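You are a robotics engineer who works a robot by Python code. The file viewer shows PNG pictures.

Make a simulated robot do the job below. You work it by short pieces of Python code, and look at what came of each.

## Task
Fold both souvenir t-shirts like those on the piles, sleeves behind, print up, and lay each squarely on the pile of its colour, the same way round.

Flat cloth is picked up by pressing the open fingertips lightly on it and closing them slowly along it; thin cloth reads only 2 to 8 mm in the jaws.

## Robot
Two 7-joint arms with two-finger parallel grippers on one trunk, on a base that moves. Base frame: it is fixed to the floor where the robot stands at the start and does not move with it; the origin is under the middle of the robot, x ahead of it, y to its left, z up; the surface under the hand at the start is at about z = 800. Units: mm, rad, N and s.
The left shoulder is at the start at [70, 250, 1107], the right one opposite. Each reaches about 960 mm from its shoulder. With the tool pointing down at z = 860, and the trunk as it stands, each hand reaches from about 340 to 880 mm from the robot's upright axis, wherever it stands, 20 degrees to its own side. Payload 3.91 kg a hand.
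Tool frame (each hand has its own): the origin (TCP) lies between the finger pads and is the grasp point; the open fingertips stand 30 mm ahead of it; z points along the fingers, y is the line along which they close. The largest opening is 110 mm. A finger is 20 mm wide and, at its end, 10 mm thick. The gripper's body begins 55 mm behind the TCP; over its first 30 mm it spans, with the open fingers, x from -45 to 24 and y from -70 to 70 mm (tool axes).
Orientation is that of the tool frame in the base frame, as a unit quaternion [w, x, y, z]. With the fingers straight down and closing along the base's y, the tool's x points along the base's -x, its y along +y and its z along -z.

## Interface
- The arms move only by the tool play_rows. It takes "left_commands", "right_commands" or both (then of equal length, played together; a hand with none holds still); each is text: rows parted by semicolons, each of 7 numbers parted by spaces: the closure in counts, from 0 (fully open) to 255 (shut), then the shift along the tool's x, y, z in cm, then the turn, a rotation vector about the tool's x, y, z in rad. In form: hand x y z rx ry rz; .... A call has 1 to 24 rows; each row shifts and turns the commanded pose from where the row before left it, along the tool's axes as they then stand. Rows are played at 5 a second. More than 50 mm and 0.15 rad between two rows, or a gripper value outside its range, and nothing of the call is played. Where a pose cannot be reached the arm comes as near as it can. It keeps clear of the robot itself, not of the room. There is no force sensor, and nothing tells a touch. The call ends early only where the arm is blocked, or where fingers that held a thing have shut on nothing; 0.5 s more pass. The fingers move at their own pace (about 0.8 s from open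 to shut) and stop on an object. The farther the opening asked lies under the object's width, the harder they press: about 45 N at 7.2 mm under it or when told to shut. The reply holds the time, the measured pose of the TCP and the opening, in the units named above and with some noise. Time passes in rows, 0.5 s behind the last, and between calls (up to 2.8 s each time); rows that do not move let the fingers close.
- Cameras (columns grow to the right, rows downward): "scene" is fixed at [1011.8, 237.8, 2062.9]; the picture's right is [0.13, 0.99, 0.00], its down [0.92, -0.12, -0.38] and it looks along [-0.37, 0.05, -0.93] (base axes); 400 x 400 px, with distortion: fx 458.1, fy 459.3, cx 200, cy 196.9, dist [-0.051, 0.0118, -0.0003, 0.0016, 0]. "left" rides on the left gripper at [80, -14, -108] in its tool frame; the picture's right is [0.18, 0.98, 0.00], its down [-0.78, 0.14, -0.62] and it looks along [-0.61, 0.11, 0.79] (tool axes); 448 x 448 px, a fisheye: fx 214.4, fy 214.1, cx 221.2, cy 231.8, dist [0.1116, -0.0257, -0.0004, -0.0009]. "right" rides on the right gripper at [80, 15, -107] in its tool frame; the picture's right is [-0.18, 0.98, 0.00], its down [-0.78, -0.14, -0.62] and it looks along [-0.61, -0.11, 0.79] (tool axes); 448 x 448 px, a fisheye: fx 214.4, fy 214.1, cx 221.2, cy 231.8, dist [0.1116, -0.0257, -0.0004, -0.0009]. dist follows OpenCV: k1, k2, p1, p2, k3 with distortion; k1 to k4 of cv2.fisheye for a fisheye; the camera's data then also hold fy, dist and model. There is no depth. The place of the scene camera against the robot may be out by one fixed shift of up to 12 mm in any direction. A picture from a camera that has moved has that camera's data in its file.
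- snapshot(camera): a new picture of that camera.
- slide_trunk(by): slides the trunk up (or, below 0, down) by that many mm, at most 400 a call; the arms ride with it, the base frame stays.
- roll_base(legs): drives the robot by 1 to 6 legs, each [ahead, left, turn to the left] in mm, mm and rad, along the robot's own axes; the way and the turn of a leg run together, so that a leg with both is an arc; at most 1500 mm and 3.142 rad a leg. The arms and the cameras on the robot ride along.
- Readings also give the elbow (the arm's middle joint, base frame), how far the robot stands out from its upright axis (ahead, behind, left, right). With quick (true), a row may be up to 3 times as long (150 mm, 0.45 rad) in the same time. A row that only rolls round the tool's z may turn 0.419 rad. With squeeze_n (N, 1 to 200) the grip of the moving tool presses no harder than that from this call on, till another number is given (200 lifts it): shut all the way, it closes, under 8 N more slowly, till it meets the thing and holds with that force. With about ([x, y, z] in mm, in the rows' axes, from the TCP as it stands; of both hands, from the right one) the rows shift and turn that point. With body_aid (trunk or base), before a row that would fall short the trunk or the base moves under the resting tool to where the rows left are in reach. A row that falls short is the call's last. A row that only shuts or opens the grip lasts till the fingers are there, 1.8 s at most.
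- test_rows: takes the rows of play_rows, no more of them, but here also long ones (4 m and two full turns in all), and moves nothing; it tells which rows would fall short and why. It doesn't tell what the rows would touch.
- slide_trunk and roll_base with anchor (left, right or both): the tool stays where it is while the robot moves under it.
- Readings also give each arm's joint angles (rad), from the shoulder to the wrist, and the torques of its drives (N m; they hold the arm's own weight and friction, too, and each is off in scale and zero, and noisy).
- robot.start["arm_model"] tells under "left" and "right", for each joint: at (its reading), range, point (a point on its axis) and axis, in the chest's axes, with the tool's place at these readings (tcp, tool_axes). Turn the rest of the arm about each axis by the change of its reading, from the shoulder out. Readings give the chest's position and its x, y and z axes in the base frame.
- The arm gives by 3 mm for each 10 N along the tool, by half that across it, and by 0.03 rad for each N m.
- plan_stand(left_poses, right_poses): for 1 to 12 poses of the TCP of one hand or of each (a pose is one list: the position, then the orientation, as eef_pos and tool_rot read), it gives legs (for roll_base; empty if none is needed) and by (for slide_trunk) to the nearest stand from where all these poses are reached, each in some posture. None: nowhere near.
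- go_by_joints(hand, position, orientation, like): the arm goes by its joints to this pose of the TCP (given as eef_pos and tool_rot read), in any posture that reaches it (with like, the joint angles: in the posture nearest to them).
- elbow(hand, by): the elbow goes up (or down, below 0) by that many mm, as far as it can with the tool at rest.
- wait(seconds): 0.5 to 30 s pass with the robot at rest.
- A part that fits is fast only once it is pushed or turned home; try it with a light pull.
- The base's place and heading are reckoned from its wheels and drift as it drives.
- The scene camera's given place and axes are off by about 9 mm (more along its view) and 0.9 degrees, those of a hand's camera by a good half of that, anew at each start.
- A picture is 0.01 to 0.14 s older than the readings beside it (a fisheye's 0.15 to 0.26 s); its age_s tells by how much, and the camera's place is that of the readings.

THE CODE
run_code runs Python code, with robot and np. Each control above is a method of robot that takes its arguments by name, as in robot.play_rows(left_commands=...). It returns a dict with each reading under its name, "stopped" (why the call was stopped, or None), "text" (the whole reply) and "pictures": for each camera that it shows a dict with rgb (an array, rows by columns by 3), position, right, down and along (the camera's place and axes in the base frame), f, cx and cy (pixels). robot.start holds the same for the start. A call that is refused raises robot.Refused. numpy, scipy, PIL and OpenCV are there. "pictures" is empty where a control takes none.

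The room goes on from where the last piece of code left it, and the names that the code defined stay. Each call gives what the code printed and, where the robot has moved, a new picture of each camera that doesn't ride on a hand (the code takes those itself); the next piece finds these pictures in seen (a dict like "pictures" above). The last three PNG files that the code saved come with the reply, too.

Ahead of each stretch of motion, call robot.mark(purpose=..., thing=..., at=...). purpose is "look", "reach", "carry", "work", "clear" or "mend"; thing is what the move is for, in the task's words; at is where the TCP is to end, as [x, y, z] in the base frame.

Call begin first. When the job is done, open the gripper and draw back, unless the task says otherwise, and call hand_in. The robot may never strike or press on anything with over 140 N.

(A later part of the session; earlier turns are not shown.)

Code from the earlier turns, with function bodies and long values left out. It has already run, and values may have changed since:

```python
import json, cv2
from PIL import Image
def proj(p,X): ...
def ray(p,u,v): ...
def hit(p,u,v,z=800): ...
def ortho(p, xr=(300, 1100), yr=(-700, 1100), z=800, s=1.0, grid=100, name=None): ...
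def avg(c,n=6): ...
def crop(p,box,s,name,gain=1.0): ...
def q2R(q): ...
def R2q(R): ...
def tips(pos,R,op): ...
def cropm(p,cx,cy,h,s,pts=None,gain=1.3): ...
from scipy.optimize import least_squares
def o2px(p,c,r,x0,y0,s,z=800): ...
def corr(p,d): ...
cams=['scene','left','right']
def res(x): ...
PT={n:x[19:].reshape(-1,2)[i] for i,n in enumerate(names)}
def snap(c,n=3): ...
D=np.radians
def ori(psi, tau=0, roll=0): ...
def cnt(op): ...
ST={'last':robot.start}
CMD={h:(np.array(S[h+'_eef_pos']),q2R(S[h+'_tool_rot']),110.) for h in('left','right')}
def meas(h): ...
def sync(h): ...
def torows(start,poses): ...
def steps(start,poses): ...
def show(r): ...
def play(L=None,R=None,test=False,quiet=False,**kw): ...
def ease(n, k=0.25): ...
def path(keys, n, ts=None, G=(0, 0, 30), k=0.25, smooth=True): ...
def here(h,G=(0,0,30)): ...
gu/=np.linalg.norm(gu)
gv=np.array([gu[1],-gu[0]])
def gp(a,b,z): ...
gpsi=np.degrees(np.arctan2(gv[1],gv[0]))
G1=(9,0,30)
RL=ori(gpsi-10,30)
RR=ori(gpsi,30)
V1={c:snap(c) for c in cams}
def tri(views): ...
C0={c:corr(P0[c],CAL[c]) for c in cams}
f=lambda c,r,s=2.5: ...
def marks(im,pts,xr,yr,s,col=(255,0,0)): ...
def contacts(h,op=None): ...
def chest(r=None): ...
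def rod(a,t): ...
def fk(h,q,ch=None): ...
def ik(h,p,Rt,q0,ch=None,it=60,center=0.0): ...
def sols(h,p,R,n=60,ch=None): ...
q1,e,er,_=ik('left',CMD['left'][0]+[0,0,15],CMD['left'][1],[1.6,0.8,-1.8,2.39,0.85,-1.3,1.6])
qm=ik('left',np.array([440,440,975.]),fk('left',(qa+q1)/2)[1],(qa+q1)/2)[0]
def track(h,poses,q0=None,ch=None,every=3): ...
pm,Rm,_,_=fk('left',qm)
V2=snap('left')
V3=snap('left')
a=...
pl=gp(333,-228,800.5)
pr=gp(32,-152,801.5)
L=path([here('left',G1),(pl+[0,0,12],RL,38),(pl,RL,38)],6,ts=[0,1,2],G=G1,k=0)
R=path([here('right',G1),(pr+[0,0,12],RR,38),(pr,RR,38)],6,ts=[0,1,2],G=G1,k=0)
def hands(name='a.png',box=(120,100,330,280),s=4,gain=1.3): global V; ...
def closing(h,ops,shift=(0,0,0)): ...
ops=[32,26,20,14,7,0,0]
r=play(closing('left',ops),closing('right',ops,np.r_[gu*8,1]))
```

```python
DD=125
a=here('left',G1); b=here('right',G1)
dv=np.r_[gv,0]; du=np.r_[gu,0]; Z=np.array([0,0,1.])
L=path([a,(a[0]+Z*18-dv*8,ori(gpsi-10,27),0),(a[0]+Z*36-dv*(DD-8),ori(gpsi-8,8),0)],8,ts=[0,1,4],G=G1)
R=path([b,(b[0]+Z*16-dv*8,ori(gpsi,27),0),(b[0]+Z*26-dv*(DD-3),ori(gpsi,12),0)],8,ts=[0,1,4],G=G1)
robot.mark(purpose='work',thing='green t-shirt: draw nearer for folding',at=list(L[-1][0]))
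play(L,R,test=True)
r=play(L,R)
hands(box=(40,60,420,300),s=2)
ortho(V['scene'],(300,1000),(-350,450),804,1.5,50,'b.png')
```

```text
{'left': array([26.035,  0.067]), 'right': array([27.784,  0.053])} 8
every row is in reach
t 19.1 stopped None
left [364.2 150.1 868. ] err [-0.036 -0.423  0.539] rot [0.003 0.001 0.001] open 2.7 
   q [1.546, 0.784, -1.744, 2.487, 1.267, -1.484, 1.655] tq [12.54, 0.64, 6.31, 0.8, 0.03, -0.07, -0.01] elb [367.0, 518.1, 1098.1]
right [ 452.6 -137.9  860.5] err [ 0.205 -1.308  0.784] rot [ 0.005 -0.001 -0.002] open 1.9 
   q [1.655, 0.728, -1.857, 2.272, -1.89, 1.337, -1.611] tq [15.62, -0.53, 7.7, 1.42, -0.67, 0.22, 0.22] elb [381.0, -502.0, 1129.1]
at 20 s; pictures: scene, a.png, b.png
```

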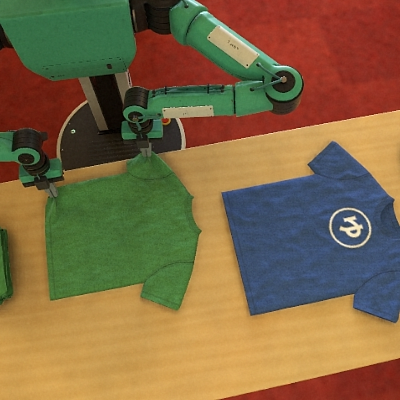

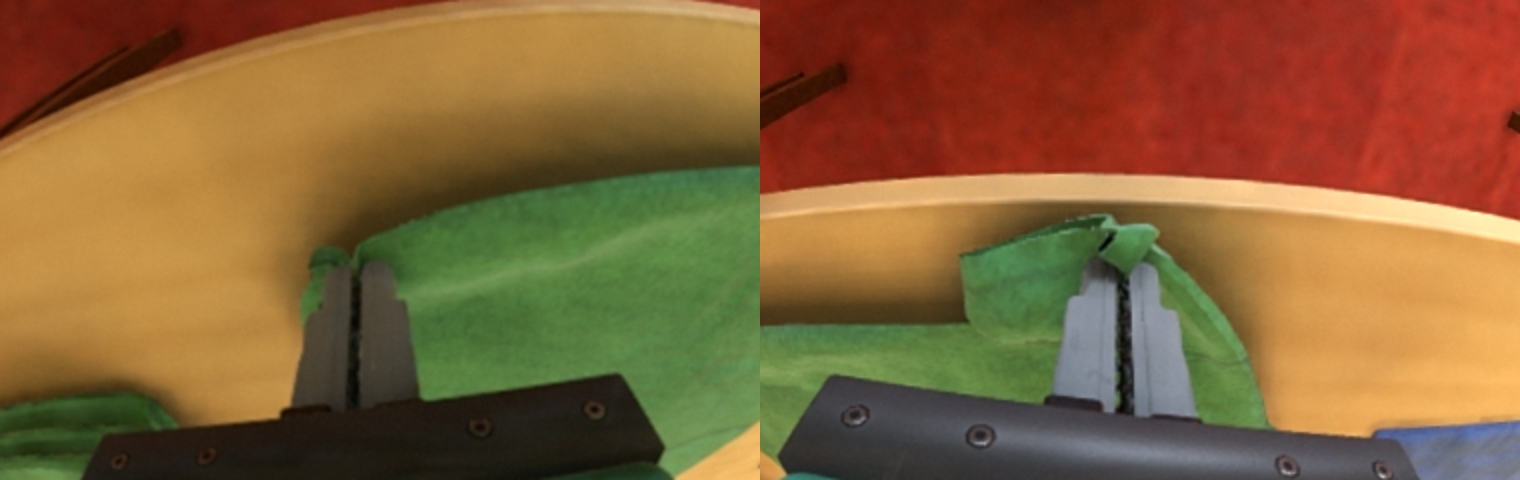

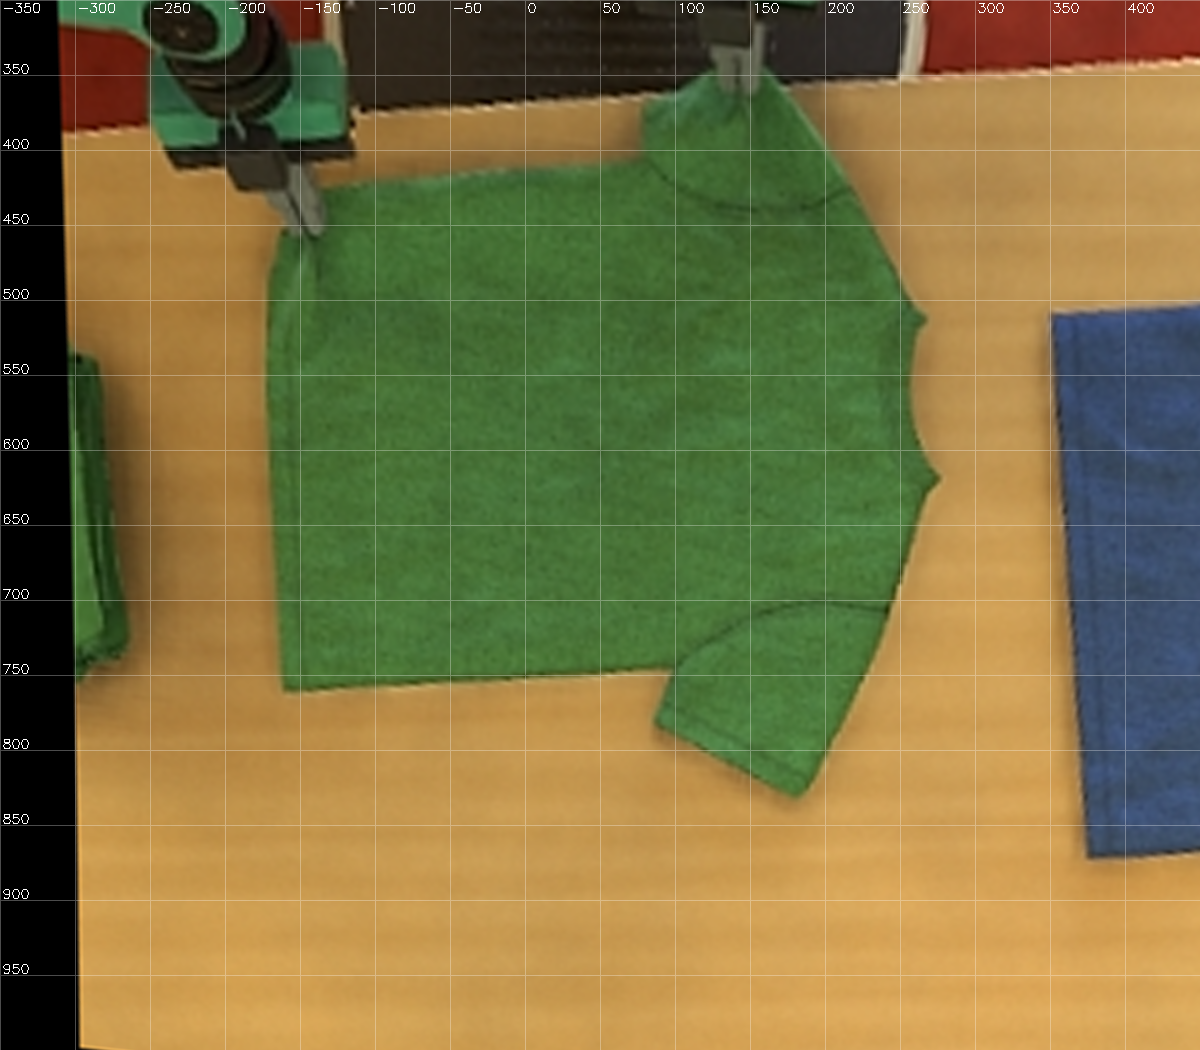

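```python
print(ST['last']['time_s'],{h:here(h,G1)[0] for h in('left','right')})
V4=dict(V)
# orange centre and collar tips of the pile's top shirt
def orange(p,box):
    im=p['rgb'].astype(float); m=(im[...,0]>1.6*im[...,1])&(im[...,2]<0.45*im[...,1])&(im[...,0]>110)
    M=np.zeros_like(m); M[box[1]:box[3],box[0]:box[2]]=1; v,u=np.nonzero(m&M); return np.array([u.mean(),v.mean()]),len(u)
o0=orange(C0['right'],(25,190,70,230)); o1=orange(V1['right'],(20,255,90,280)); print(o0,o1)
print(tri([(C0['right'],o0[0]),(V1['right'],o1[0])]))
ims=[ortho(p,(500,820),(-520,-240),z,2,20) for p,z in((C0['right'],858),(V1['right'],858),(V4['right'],858))]
Image.fromarray(np.clip(np.hstack(ims)*1.4,0,255).astype(np.uint8)).save('a.png')
Image.fromarray(V4['right']['rgb']).resize((896,896),Image.BICUBIC).save('b.png')
Image.fromarray(V4['left']['rgb']).resize((896,896),Image.BICUBIC).save('c.png')
```

```text
19.1 {'left': array([359.512, 150.869, 836.5  ]), 'right': array([ 449.835, -136.762,  828.5  ])}
(array([ 46.601, 210.211]), 331) (array([ 48.815, 267.576]), 151)
(array([ 639.332, -358.395,  856.056]), [1.4349582456995935, 2.8098109606672343])
at 20 s; pictures: a.png, b.png, c.png
```

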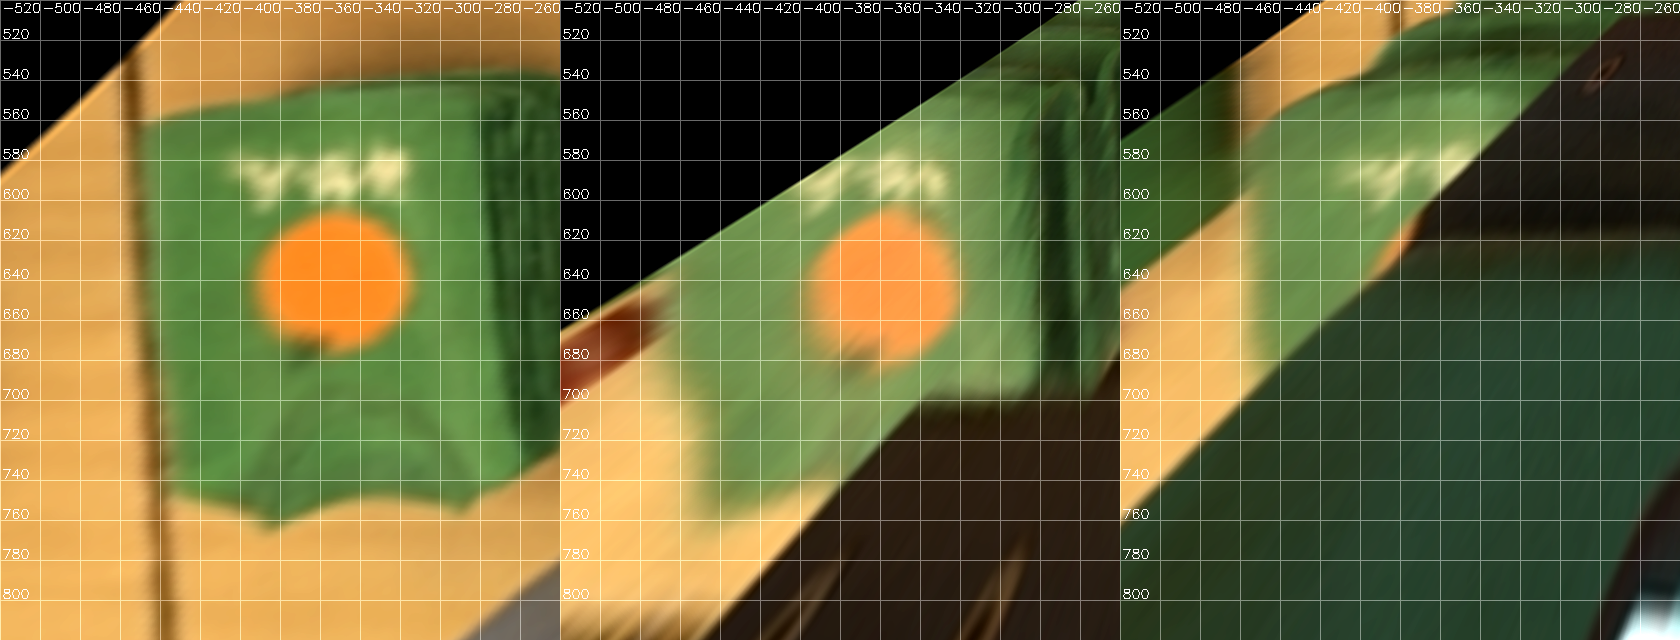

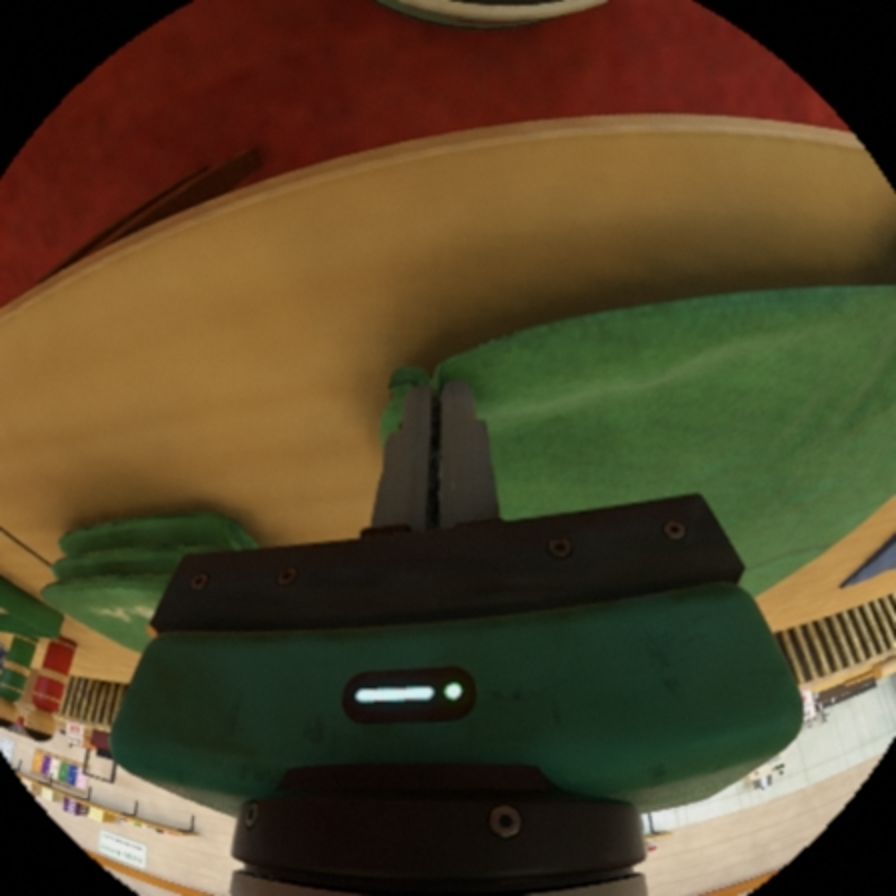

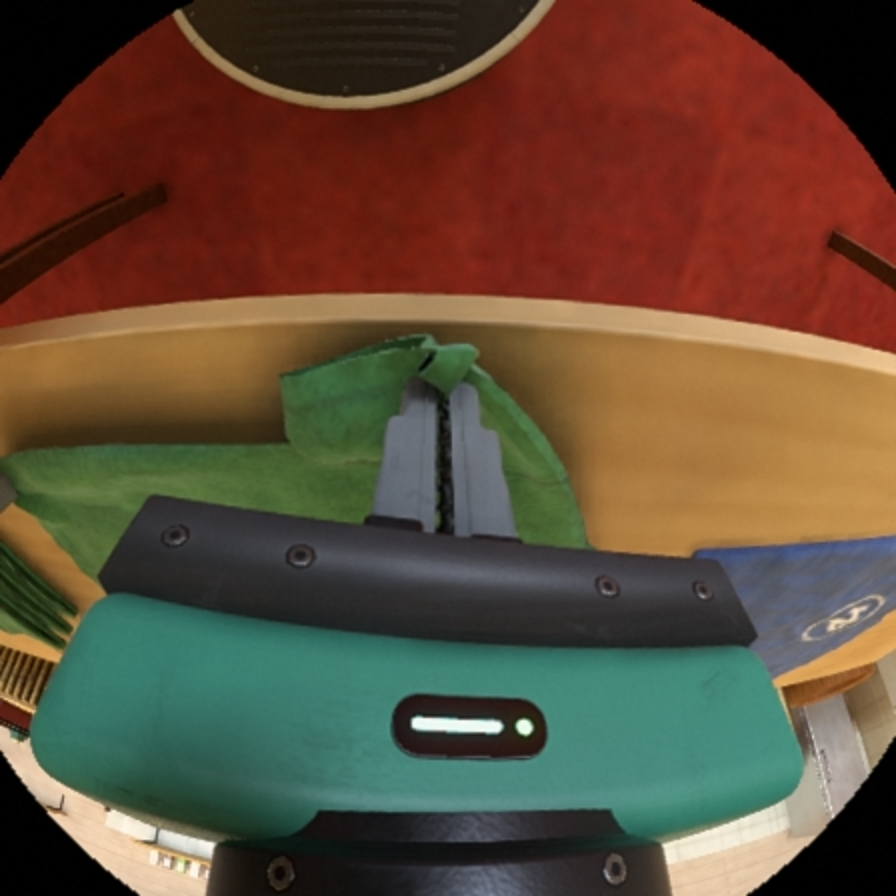

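```python
def fitframe(pairs):
    A=np.array([p[0] for p in pairs],float); B=np.array([p[1] for p in pairs],float)
    def r(x):
        u=np.array([-np.sin(x[2]),np.cos(x[2])]); v=np.array([u[1],-u[0]])
        return (x[:2]+A[:,:1]*u+A[:,1:]*v-B).ravel()
    s=least_squares(r,[B[0,0],B[0,1],0]); x=s.x; u=np.array([-np.sin(x[2]),np.cos(x[2])])
    print('frame',x[:2],np.degrees(x[2]),'res',s.fun.round(1)); return x[:2],u,np.array([u[1],-u[0]]),np.degrees(x[2])
gO,gu,gv,gpsi=fitframe([((-.6,165.7),(761,-161)),((262.7,165),(745,100)),((448.2,-53.1),(513,267)),((448.3,53.1),(619,277)),((336.8,258.4),(832,181)),((408.2,135.7),(706,243))])
def ab(p): return np.array([(p[:2]-gO)@gu,(p[:2]-gO)@gv,p[2]])
aL=ab(here('left',G1)[0]); aR=ab(here('right',G1)[0]); print(aL,aR)
def arckeys(start,a1,bc,Rad,H,z0,phis,oris,sgn=1):
    ks=[start]; a0=ab(start[0])[0]
    for ph,o in zip(phis,oris):
        ks.append((gp(a0+(a1-a0)*min(1,ph/120),bc-sgn*Rad*np.cos(D(ph)),z0+H*np.sin(D(ph))),o,0))
    return ks
ph=[40,65,90,115]
kl=arckeys(here('left',G1),aL[0]-3,-87,135,125,808,ph,[ori(gpsi-6,0),ori(gpsi-3,-8),ori(gpsi,-16),ori(gpsi+3,-24)])
kr=arckeys(here('right',G1),aR[0]+1,-87,60,58,810,ph,[ori(gpsi,2),ori(gpsi,-8),ori(gpsi,-18),ori(gpsi,-28)])
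L=path(kl,9,ts=[15]+ph and np.array([15]+ph)-15,G=G1); R=path(kr,9,ts=np.array([15]+ph)-15,G=G1)
robot.mark(purpose='work',thing='green t-shirt: fold near side and sleeve over the back',at=list(gp(aL[0]-3,48,845)))
play(L,R,test=True)
r=play(L,R)
hands(box=(20,40,430,300),s=2)
ortho(V['scene'],(300,1000),(-350,450),804,1.5,50,'b.png')
```

```text
frame [ 597.81 -173.81] 4.032575165533481 res [ 2.1 -1.8 -1.1 -0.2  0.3  2.5  0.3  0.1 -0.1 -0.7 -1.5 -0.1]
[ 340.633 -214.876  836.5  ] [  47.362 -145.004  828.5  ]
{'left': array([34.122,  0.081]), 'right': array([16.685,  0.095])} 9
every row is in reach
t 22.5 stopped None
left [565.4 163.4 945.5] err [ 0.944 -0.107  0.466] rot [-0.002  0.001  0.001] open 2.7 
   q [1.635, 0.614, -1.627, 1.574, 1.995, -1.744, 1.11] tq [18.62, 0.73, 8.14, -0.92, 0.43, -0.15, 0.06] elb [407.9, 463.9, 1128.2]
right [ 554.2 -129.1  887. ] err [-0.698 -0.705  2.171] rot [ 0.005 -0.005 -0.003] open 1.9 
   q [1.625, 0.499, -1.775, 1.531, -1.126, 1.674, -2.203] tq [19.46, -0.33, 8.29, -0.06, -0.26, 0.61, 0.26] elb [429.9, -424.0, 1122.1]
at 23 s; pictures: scene, a.png, b.png
```

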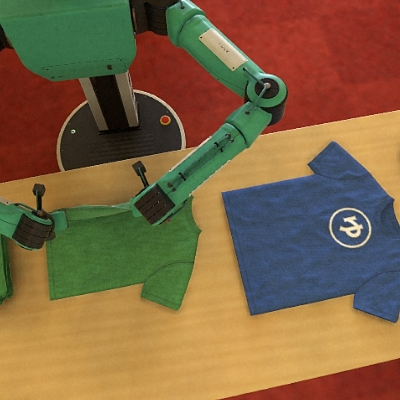

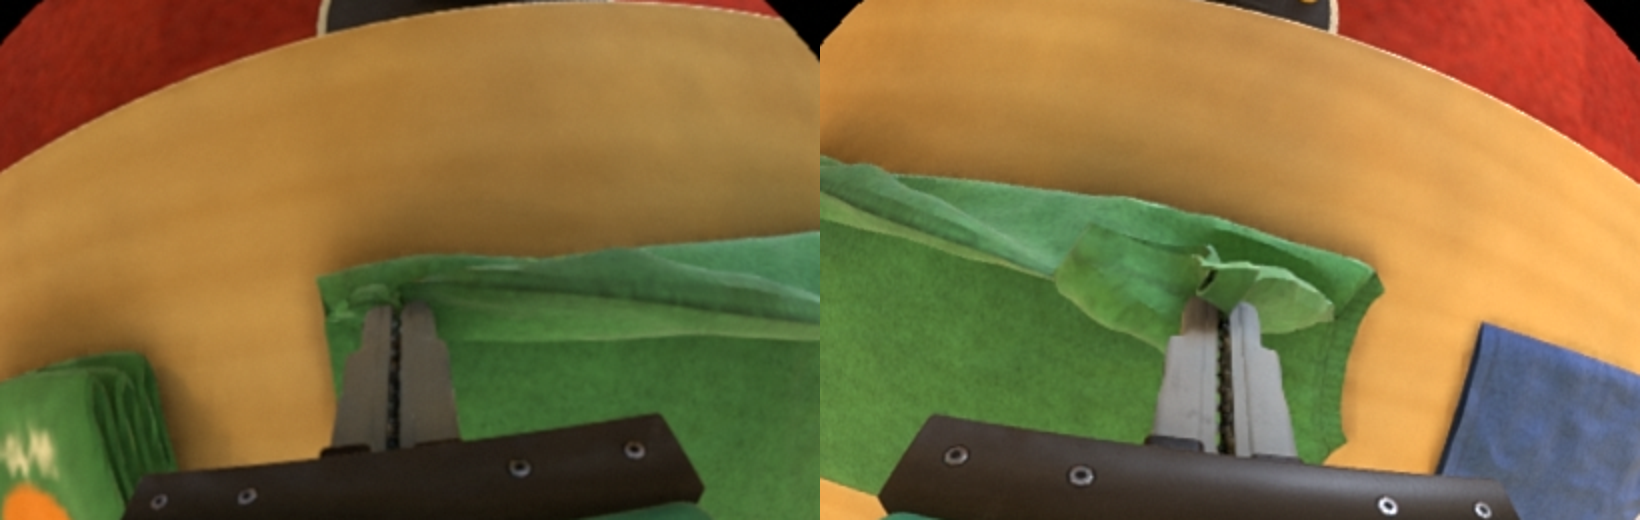

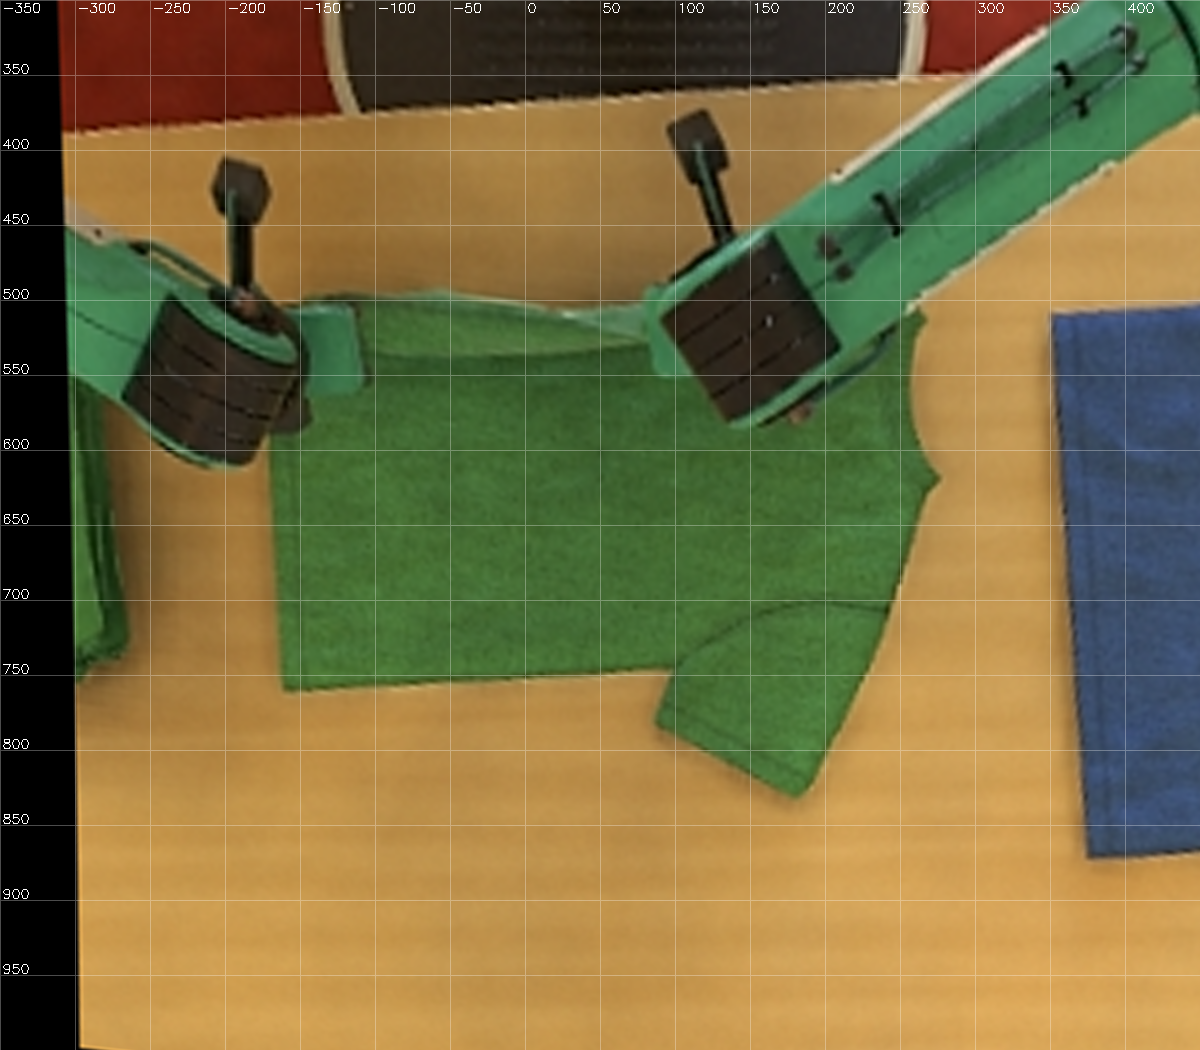

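```python
def sortho(p,ar,br,z,s,fr=None,grid=20,gain=1.3):
    O,u,v=fr or (gO,gu,gv)
    B,A=np.meshgrid(np.arange(br[0],br[1],1/s),np.arange(ar[0],ar[1],1/s),indexing='ij')
    X=np.concatenate([O+A[...,None]*u+B[...,None]*v,np.full(A.shape+(1,),z)],-1)
    uu,vv=proj(p,X); im=cv2.remap(p['rgb'],uu.astype(np.float32),vv.astype(np.float32),cv2.INTER_CUBIC)
    im=np.ascontiguousarray(np.clip(im*gain,0,255).astype(np.uint8)); ov=im.copy()
    gs=lambda r:range(int(np.ceil(r[0]/grid))*grid,int(r[1]),grid)
    for b in gs(br): cv2.line(ov,(0,int((b-br[0])*s)),(9999,int((b-br[0])*s)),(255,255,255),1)
    for a in gs(ar): cv2.line(ov,(int((a-ar[0])*s),0),(int((a-ar[0])*s),9999),(255,255,255),1)
    im=cv2.addWeighted(ov,0.25,im,0.75,0)
    for b in gs(br): cv2.putText(im,str(b),(2,int((b-br[0])*s)-2),0,0.4,(255,255,255),1)
    for a in gs(ar): cv2.putText(im,str(a),(int((a-ar[0])*s)+2,11),0,0.4,(255,255,255),1)
    return im
def save(im,n): Image.fromarray(im).save(n)
save(np.vstack([sortho(V[c],(-40,480),(-160,40),815,2.6) for c in('right','left')]),'a.png')
for tl,tr in((-45,-55),(-40,-50)):
    kl=[here('left',G1),(gp(aL[0]-3,22,888),ori(gpsi+5,-33),0),(gp(aL[0]-3,46,828),ori(gpsi+8,tl),0)]
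    kr=[here('right',G1),(gp(aR[0]+1,-40,850),ori(gpsi,-42),0),(gp(aR[0]+1,-26,829),ori(gpsi,tr),0)]
    L=path(kl,7,ts=[0,1,2],G=G1); R=path(kr,7,ts=[0,1,2],G=G1); play(L,R,test=True)
```

```text
{'left': array([25.694,  0.074]), 'right': array([11.338,  0.083])} 7
every row is in reach
{'left': array([24.77 ,  0.055]), 'right': array([11.266,  0.083])} 7
every row is in reach
at 23 s; pictures: scene, a.png
```

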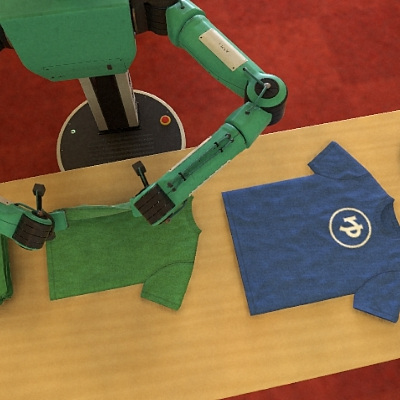

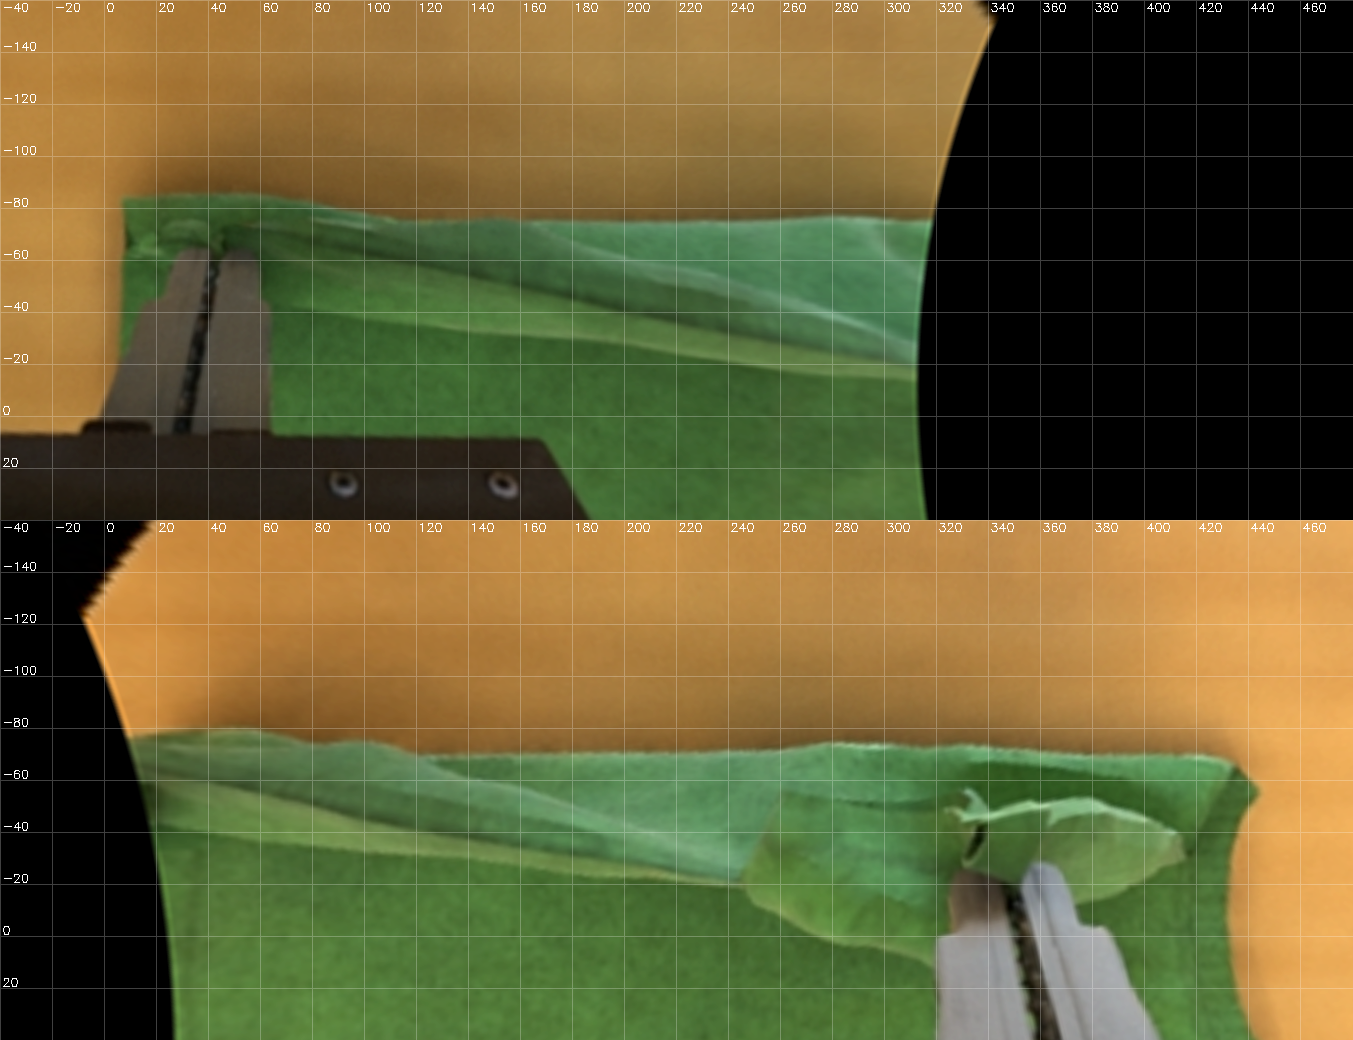

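```python
kl=[here('left',G1),(gp(aL[0]-3,-6,872),ori(gpsi+5,-37),0),(gp(aL[0]-3,24,828),ori(gpsi+8,-50),0)]
kr=[here('right',G1),(gp(aR[0]+1,-57,840),ori(gpsi,-42),0),(gp(aR[0]+1,-44,828),ori(gpsi,-54),0)]
L=path(kl,7,ts=[0,1,2],G=G1); R=path(kr,7,ts=[0,1,2],G=G1); play(L,R,test=True)
r=play(L,R)
hands('b.png',box=(20,40,430,300),s=2)
save(np.vstack([sortho(V[c],(-40,480),(-140,60),812,2.6) for c in('right','left')]),'a.png')
```

```text
{'left': array([21.106,  0.079]), 'right': array([10.892,  0.083])} 7
every row is in reach
t 25.7 stopped None
left [626.4 170.6 840.4] err [ 0.258 -0.072  0.011] rot [-0.001  0.003 -0.002] open 2.7 
   q [1.438, 0.36, -1.731, 0.906, 2.21, -1.967, 0.812] tq [22.69, 1.48, 6.5, -0.99, 0.54, -0.44, 0.09] elb [448.1, 371.9, 1052.8]
right [ 579.5 -126.5  839.1] err [-0.506  0.083  0.748] rot [ 0.004 -0.002  0.004] open 1.9 
   q [1.511, 0.274, -1.918, 1.04, -0.85, 1.972, -2.447] tq [23.78, 0.45, 6.76, -0.11, -0.1, 0.89, 0.32] elb [459.0, -340.1, 1076.9]
at 26 s; pictures: scene, b.png, a.png
```

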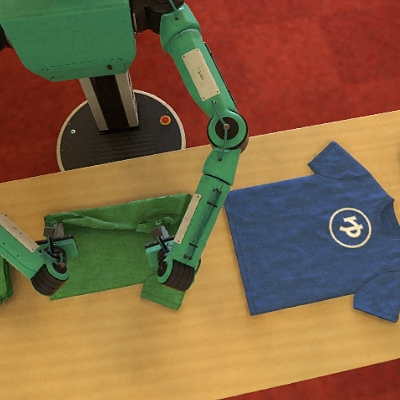

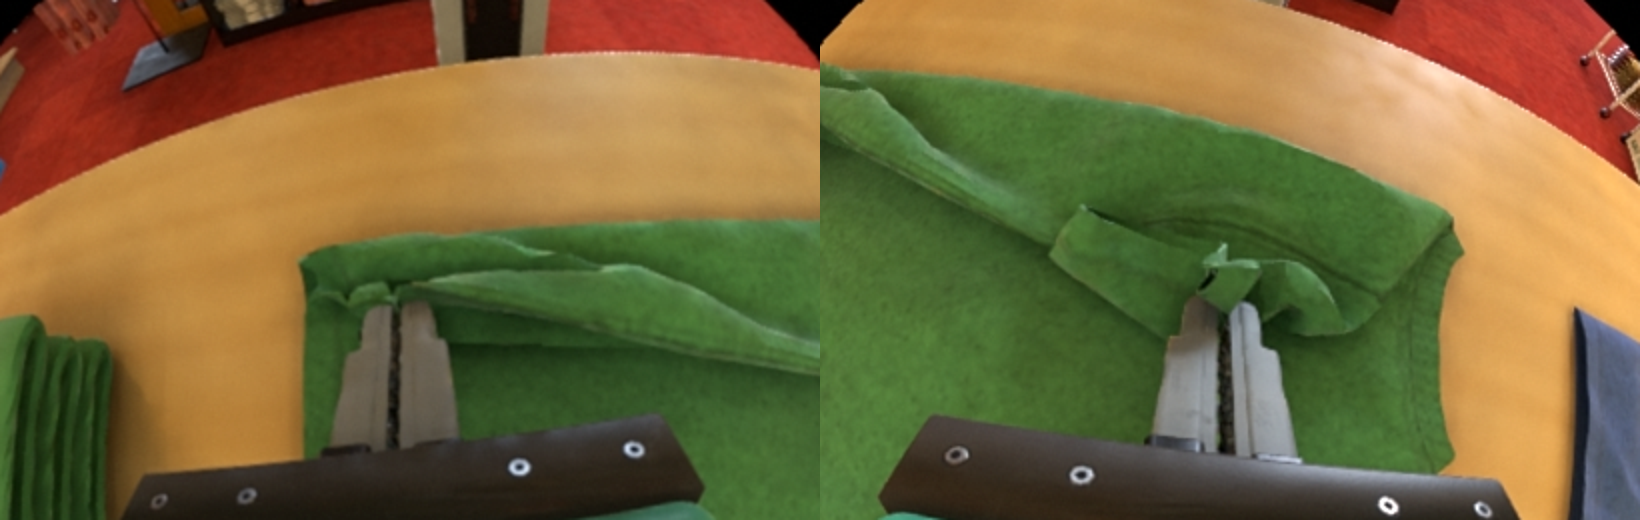

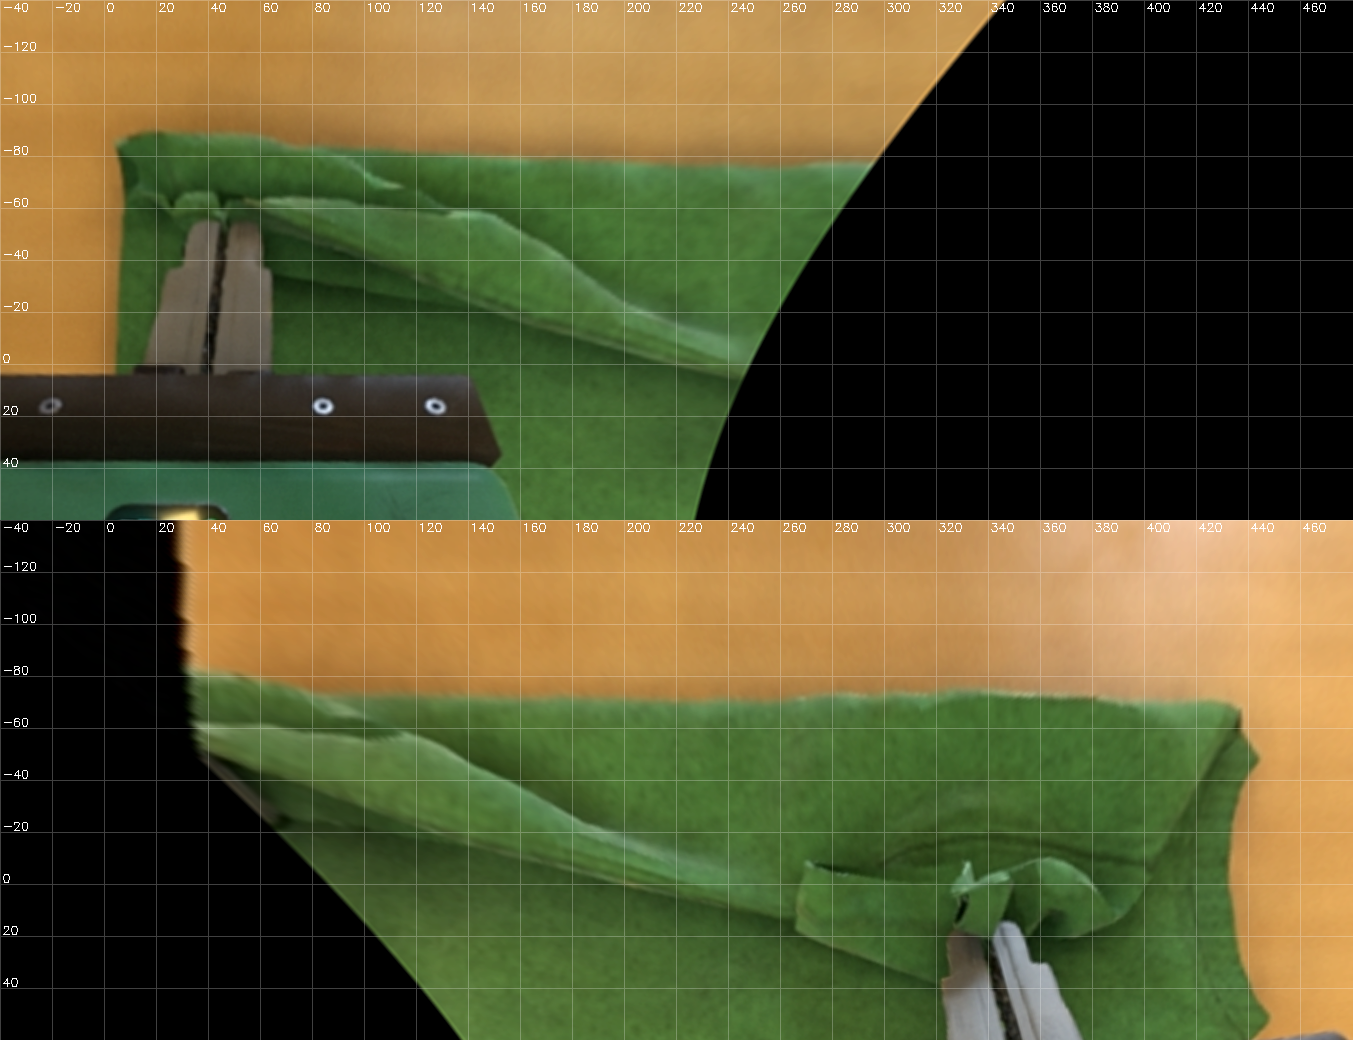

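```python
kl=[here('left',G1),(gp(330,-50,895),ori(gpsi+3,-30),0),(gp(325,-160,895),ori(gpsi,-12),0)]
kr=[here('right',G1),(gp(52,-75,852),ori(gpsi,-35),0),(gp(55,-128,842),ori(gpsi,-15),0)]
L=path(kl,8,ts=[0,1,2],G=G1); R=path(kr,8,ts=[0,1,2],G=G1); play(L,R,test=True)
robot.mark(purpose='mend',thing='green t-shirt: lay the near fold again on its line',at=list(gp(325,48,840)))
r=play(L,R)
hands('b.png',box=(20,40,430,300),s=2)
save(sortho(V['scene'],(-40,480),(-240,280),806,2),'a.png')
```

```text
{'left': array([35.449,  0.109]), 'right': array([18.725,  0.106])} 8
every row is in reach
t 27.9 stopped None
left [430.2 140.9 923.3] err [-0.155  0.708  0.827] rot [-0.004 -0.001  0.002] open 2.7 
   q [1.703, 0.733, -1.712, 2.129, 1.833, -1.494, 1.442] tq [15.46, -0.81, 7.93, -1.01, 0.42, -0.1, 0.0] elb [378.0, 503.0, 1146.1]
right [ 482.2 -127.5  869.5] err [-0.477 -0.71   0.852] rot [0.007 0.006 0.003] open 1.9 
   q [1.744, 0.599, -1.927, 1.911, -1.265, 1.377, -1.997] tq [17.35, -0.65, 8.29, 0.32, -0.28, 0.4, 0.34] elb [406.9, -460.1, 1160.1]
at 32 s; pictures: scene, b.png, a.png
```

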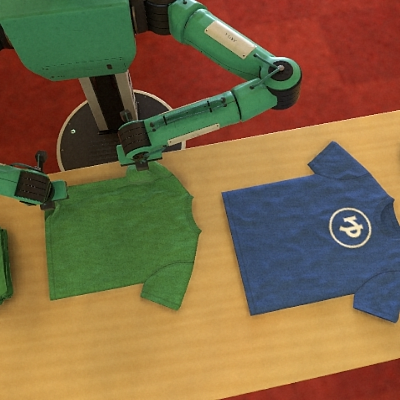

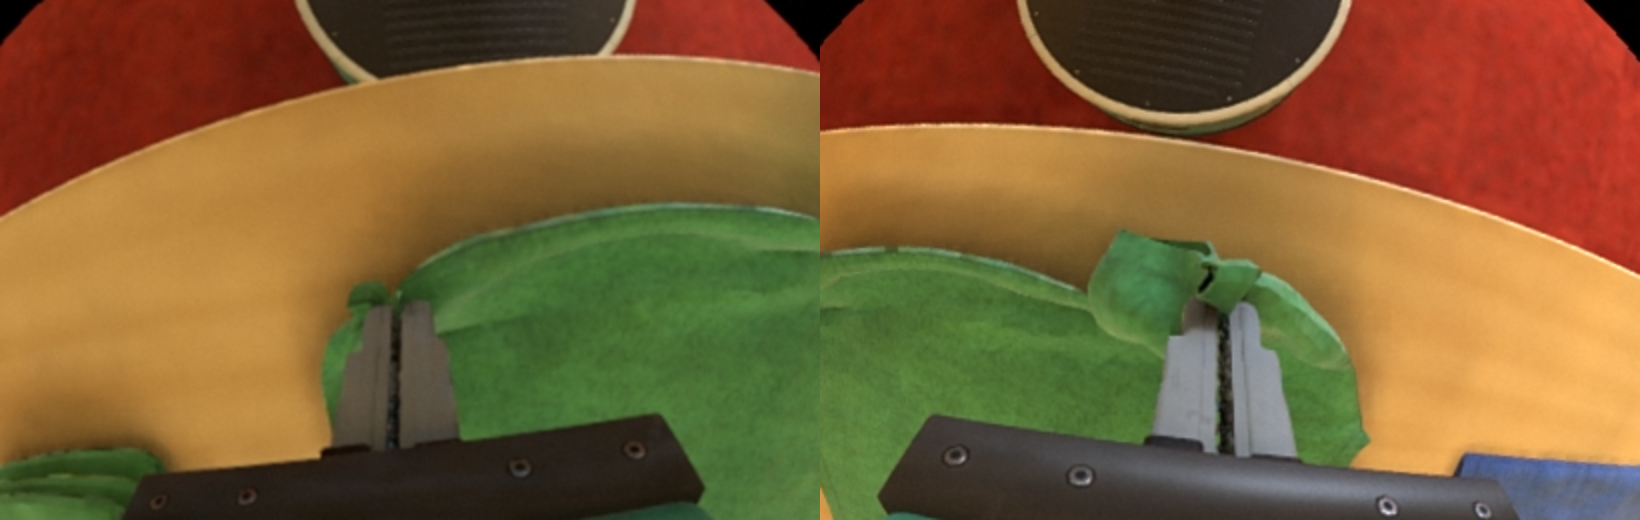

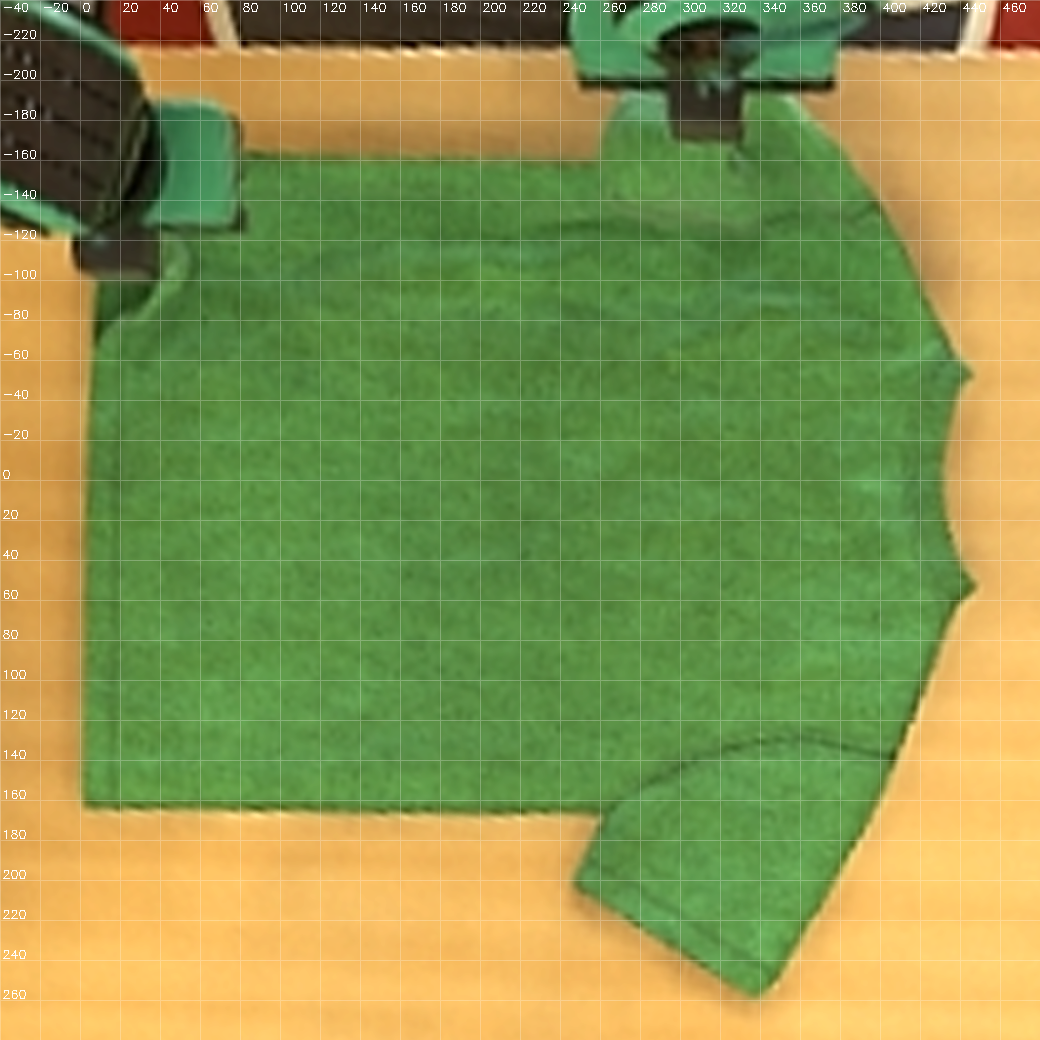

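```python
kl=[here('left',G1),(gp(326,-85,897),ori(gpsi,-22),0),(gp(328,-15,875),ori(gpsi+4,-34),0),(gp(329,42,830),ori(gpsi+8,-45),0)]
kr=[here('right',G1),(gp(54,-87,852),ori(gpsi,-27),0),(gp(52,-52,845),ori(gpsi,-40),0),(gp(50,-27,828),ori(gpsi,-52),0)]
L=path(kl,10,ts=[0,1,2,3],G=G1); R=path(kr,10,ts=[0,1,2,3],G=G1); play(L,R,test=True)
robot.mark(purpose='work',thing='green t-shirt: fold near side and sleeve over the back',at=list(L[-1][0]))
r=play(L,R)
hands('b.png',box=(20,40,430,300),s=2)
save(np.vstack([sortho(V[c],(-40,480),(-140,80),812,2.4) for c in('right','left')]),'a.png')
save(sortho(V['scene'],(-40,480),(-240,280),808,2),'c.png')
```

```text
{'left': array([29.543,  0.081]), 'right': array([16.784,  0.083])} 10
every row is in reach
t 37.7 stopped None
left [643.6 163.1 844.8] err [ 0.059  0.022 -0.049] rot [0.    0.001 0.   ] open 2.7 
   q [1.464, 0.335, -1.737, 0.883, 2.162, -1.92, 0.799] tq [23.07, 0.61, 6.25, -1.13, 0.52, -0.35, 0.08] elb [452.0, 362.9, 1063.0]
right [ 596.2 -124.   840.8] err [-0.27  -0.22   1.422] rot [-0.001 -0.003 -0.001] open 1.9 
   q [1.515, 0.244, -1.92, 0.974, -0.871, 1.976, -2.475] tq [24.26, -0.45, 6.35, -1.3, -0.27, 0.87, 0.27] elb [461.9, -328.1, 1078.1]
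at 42 s; pictures: scene, b.png, a.png, c.png
```

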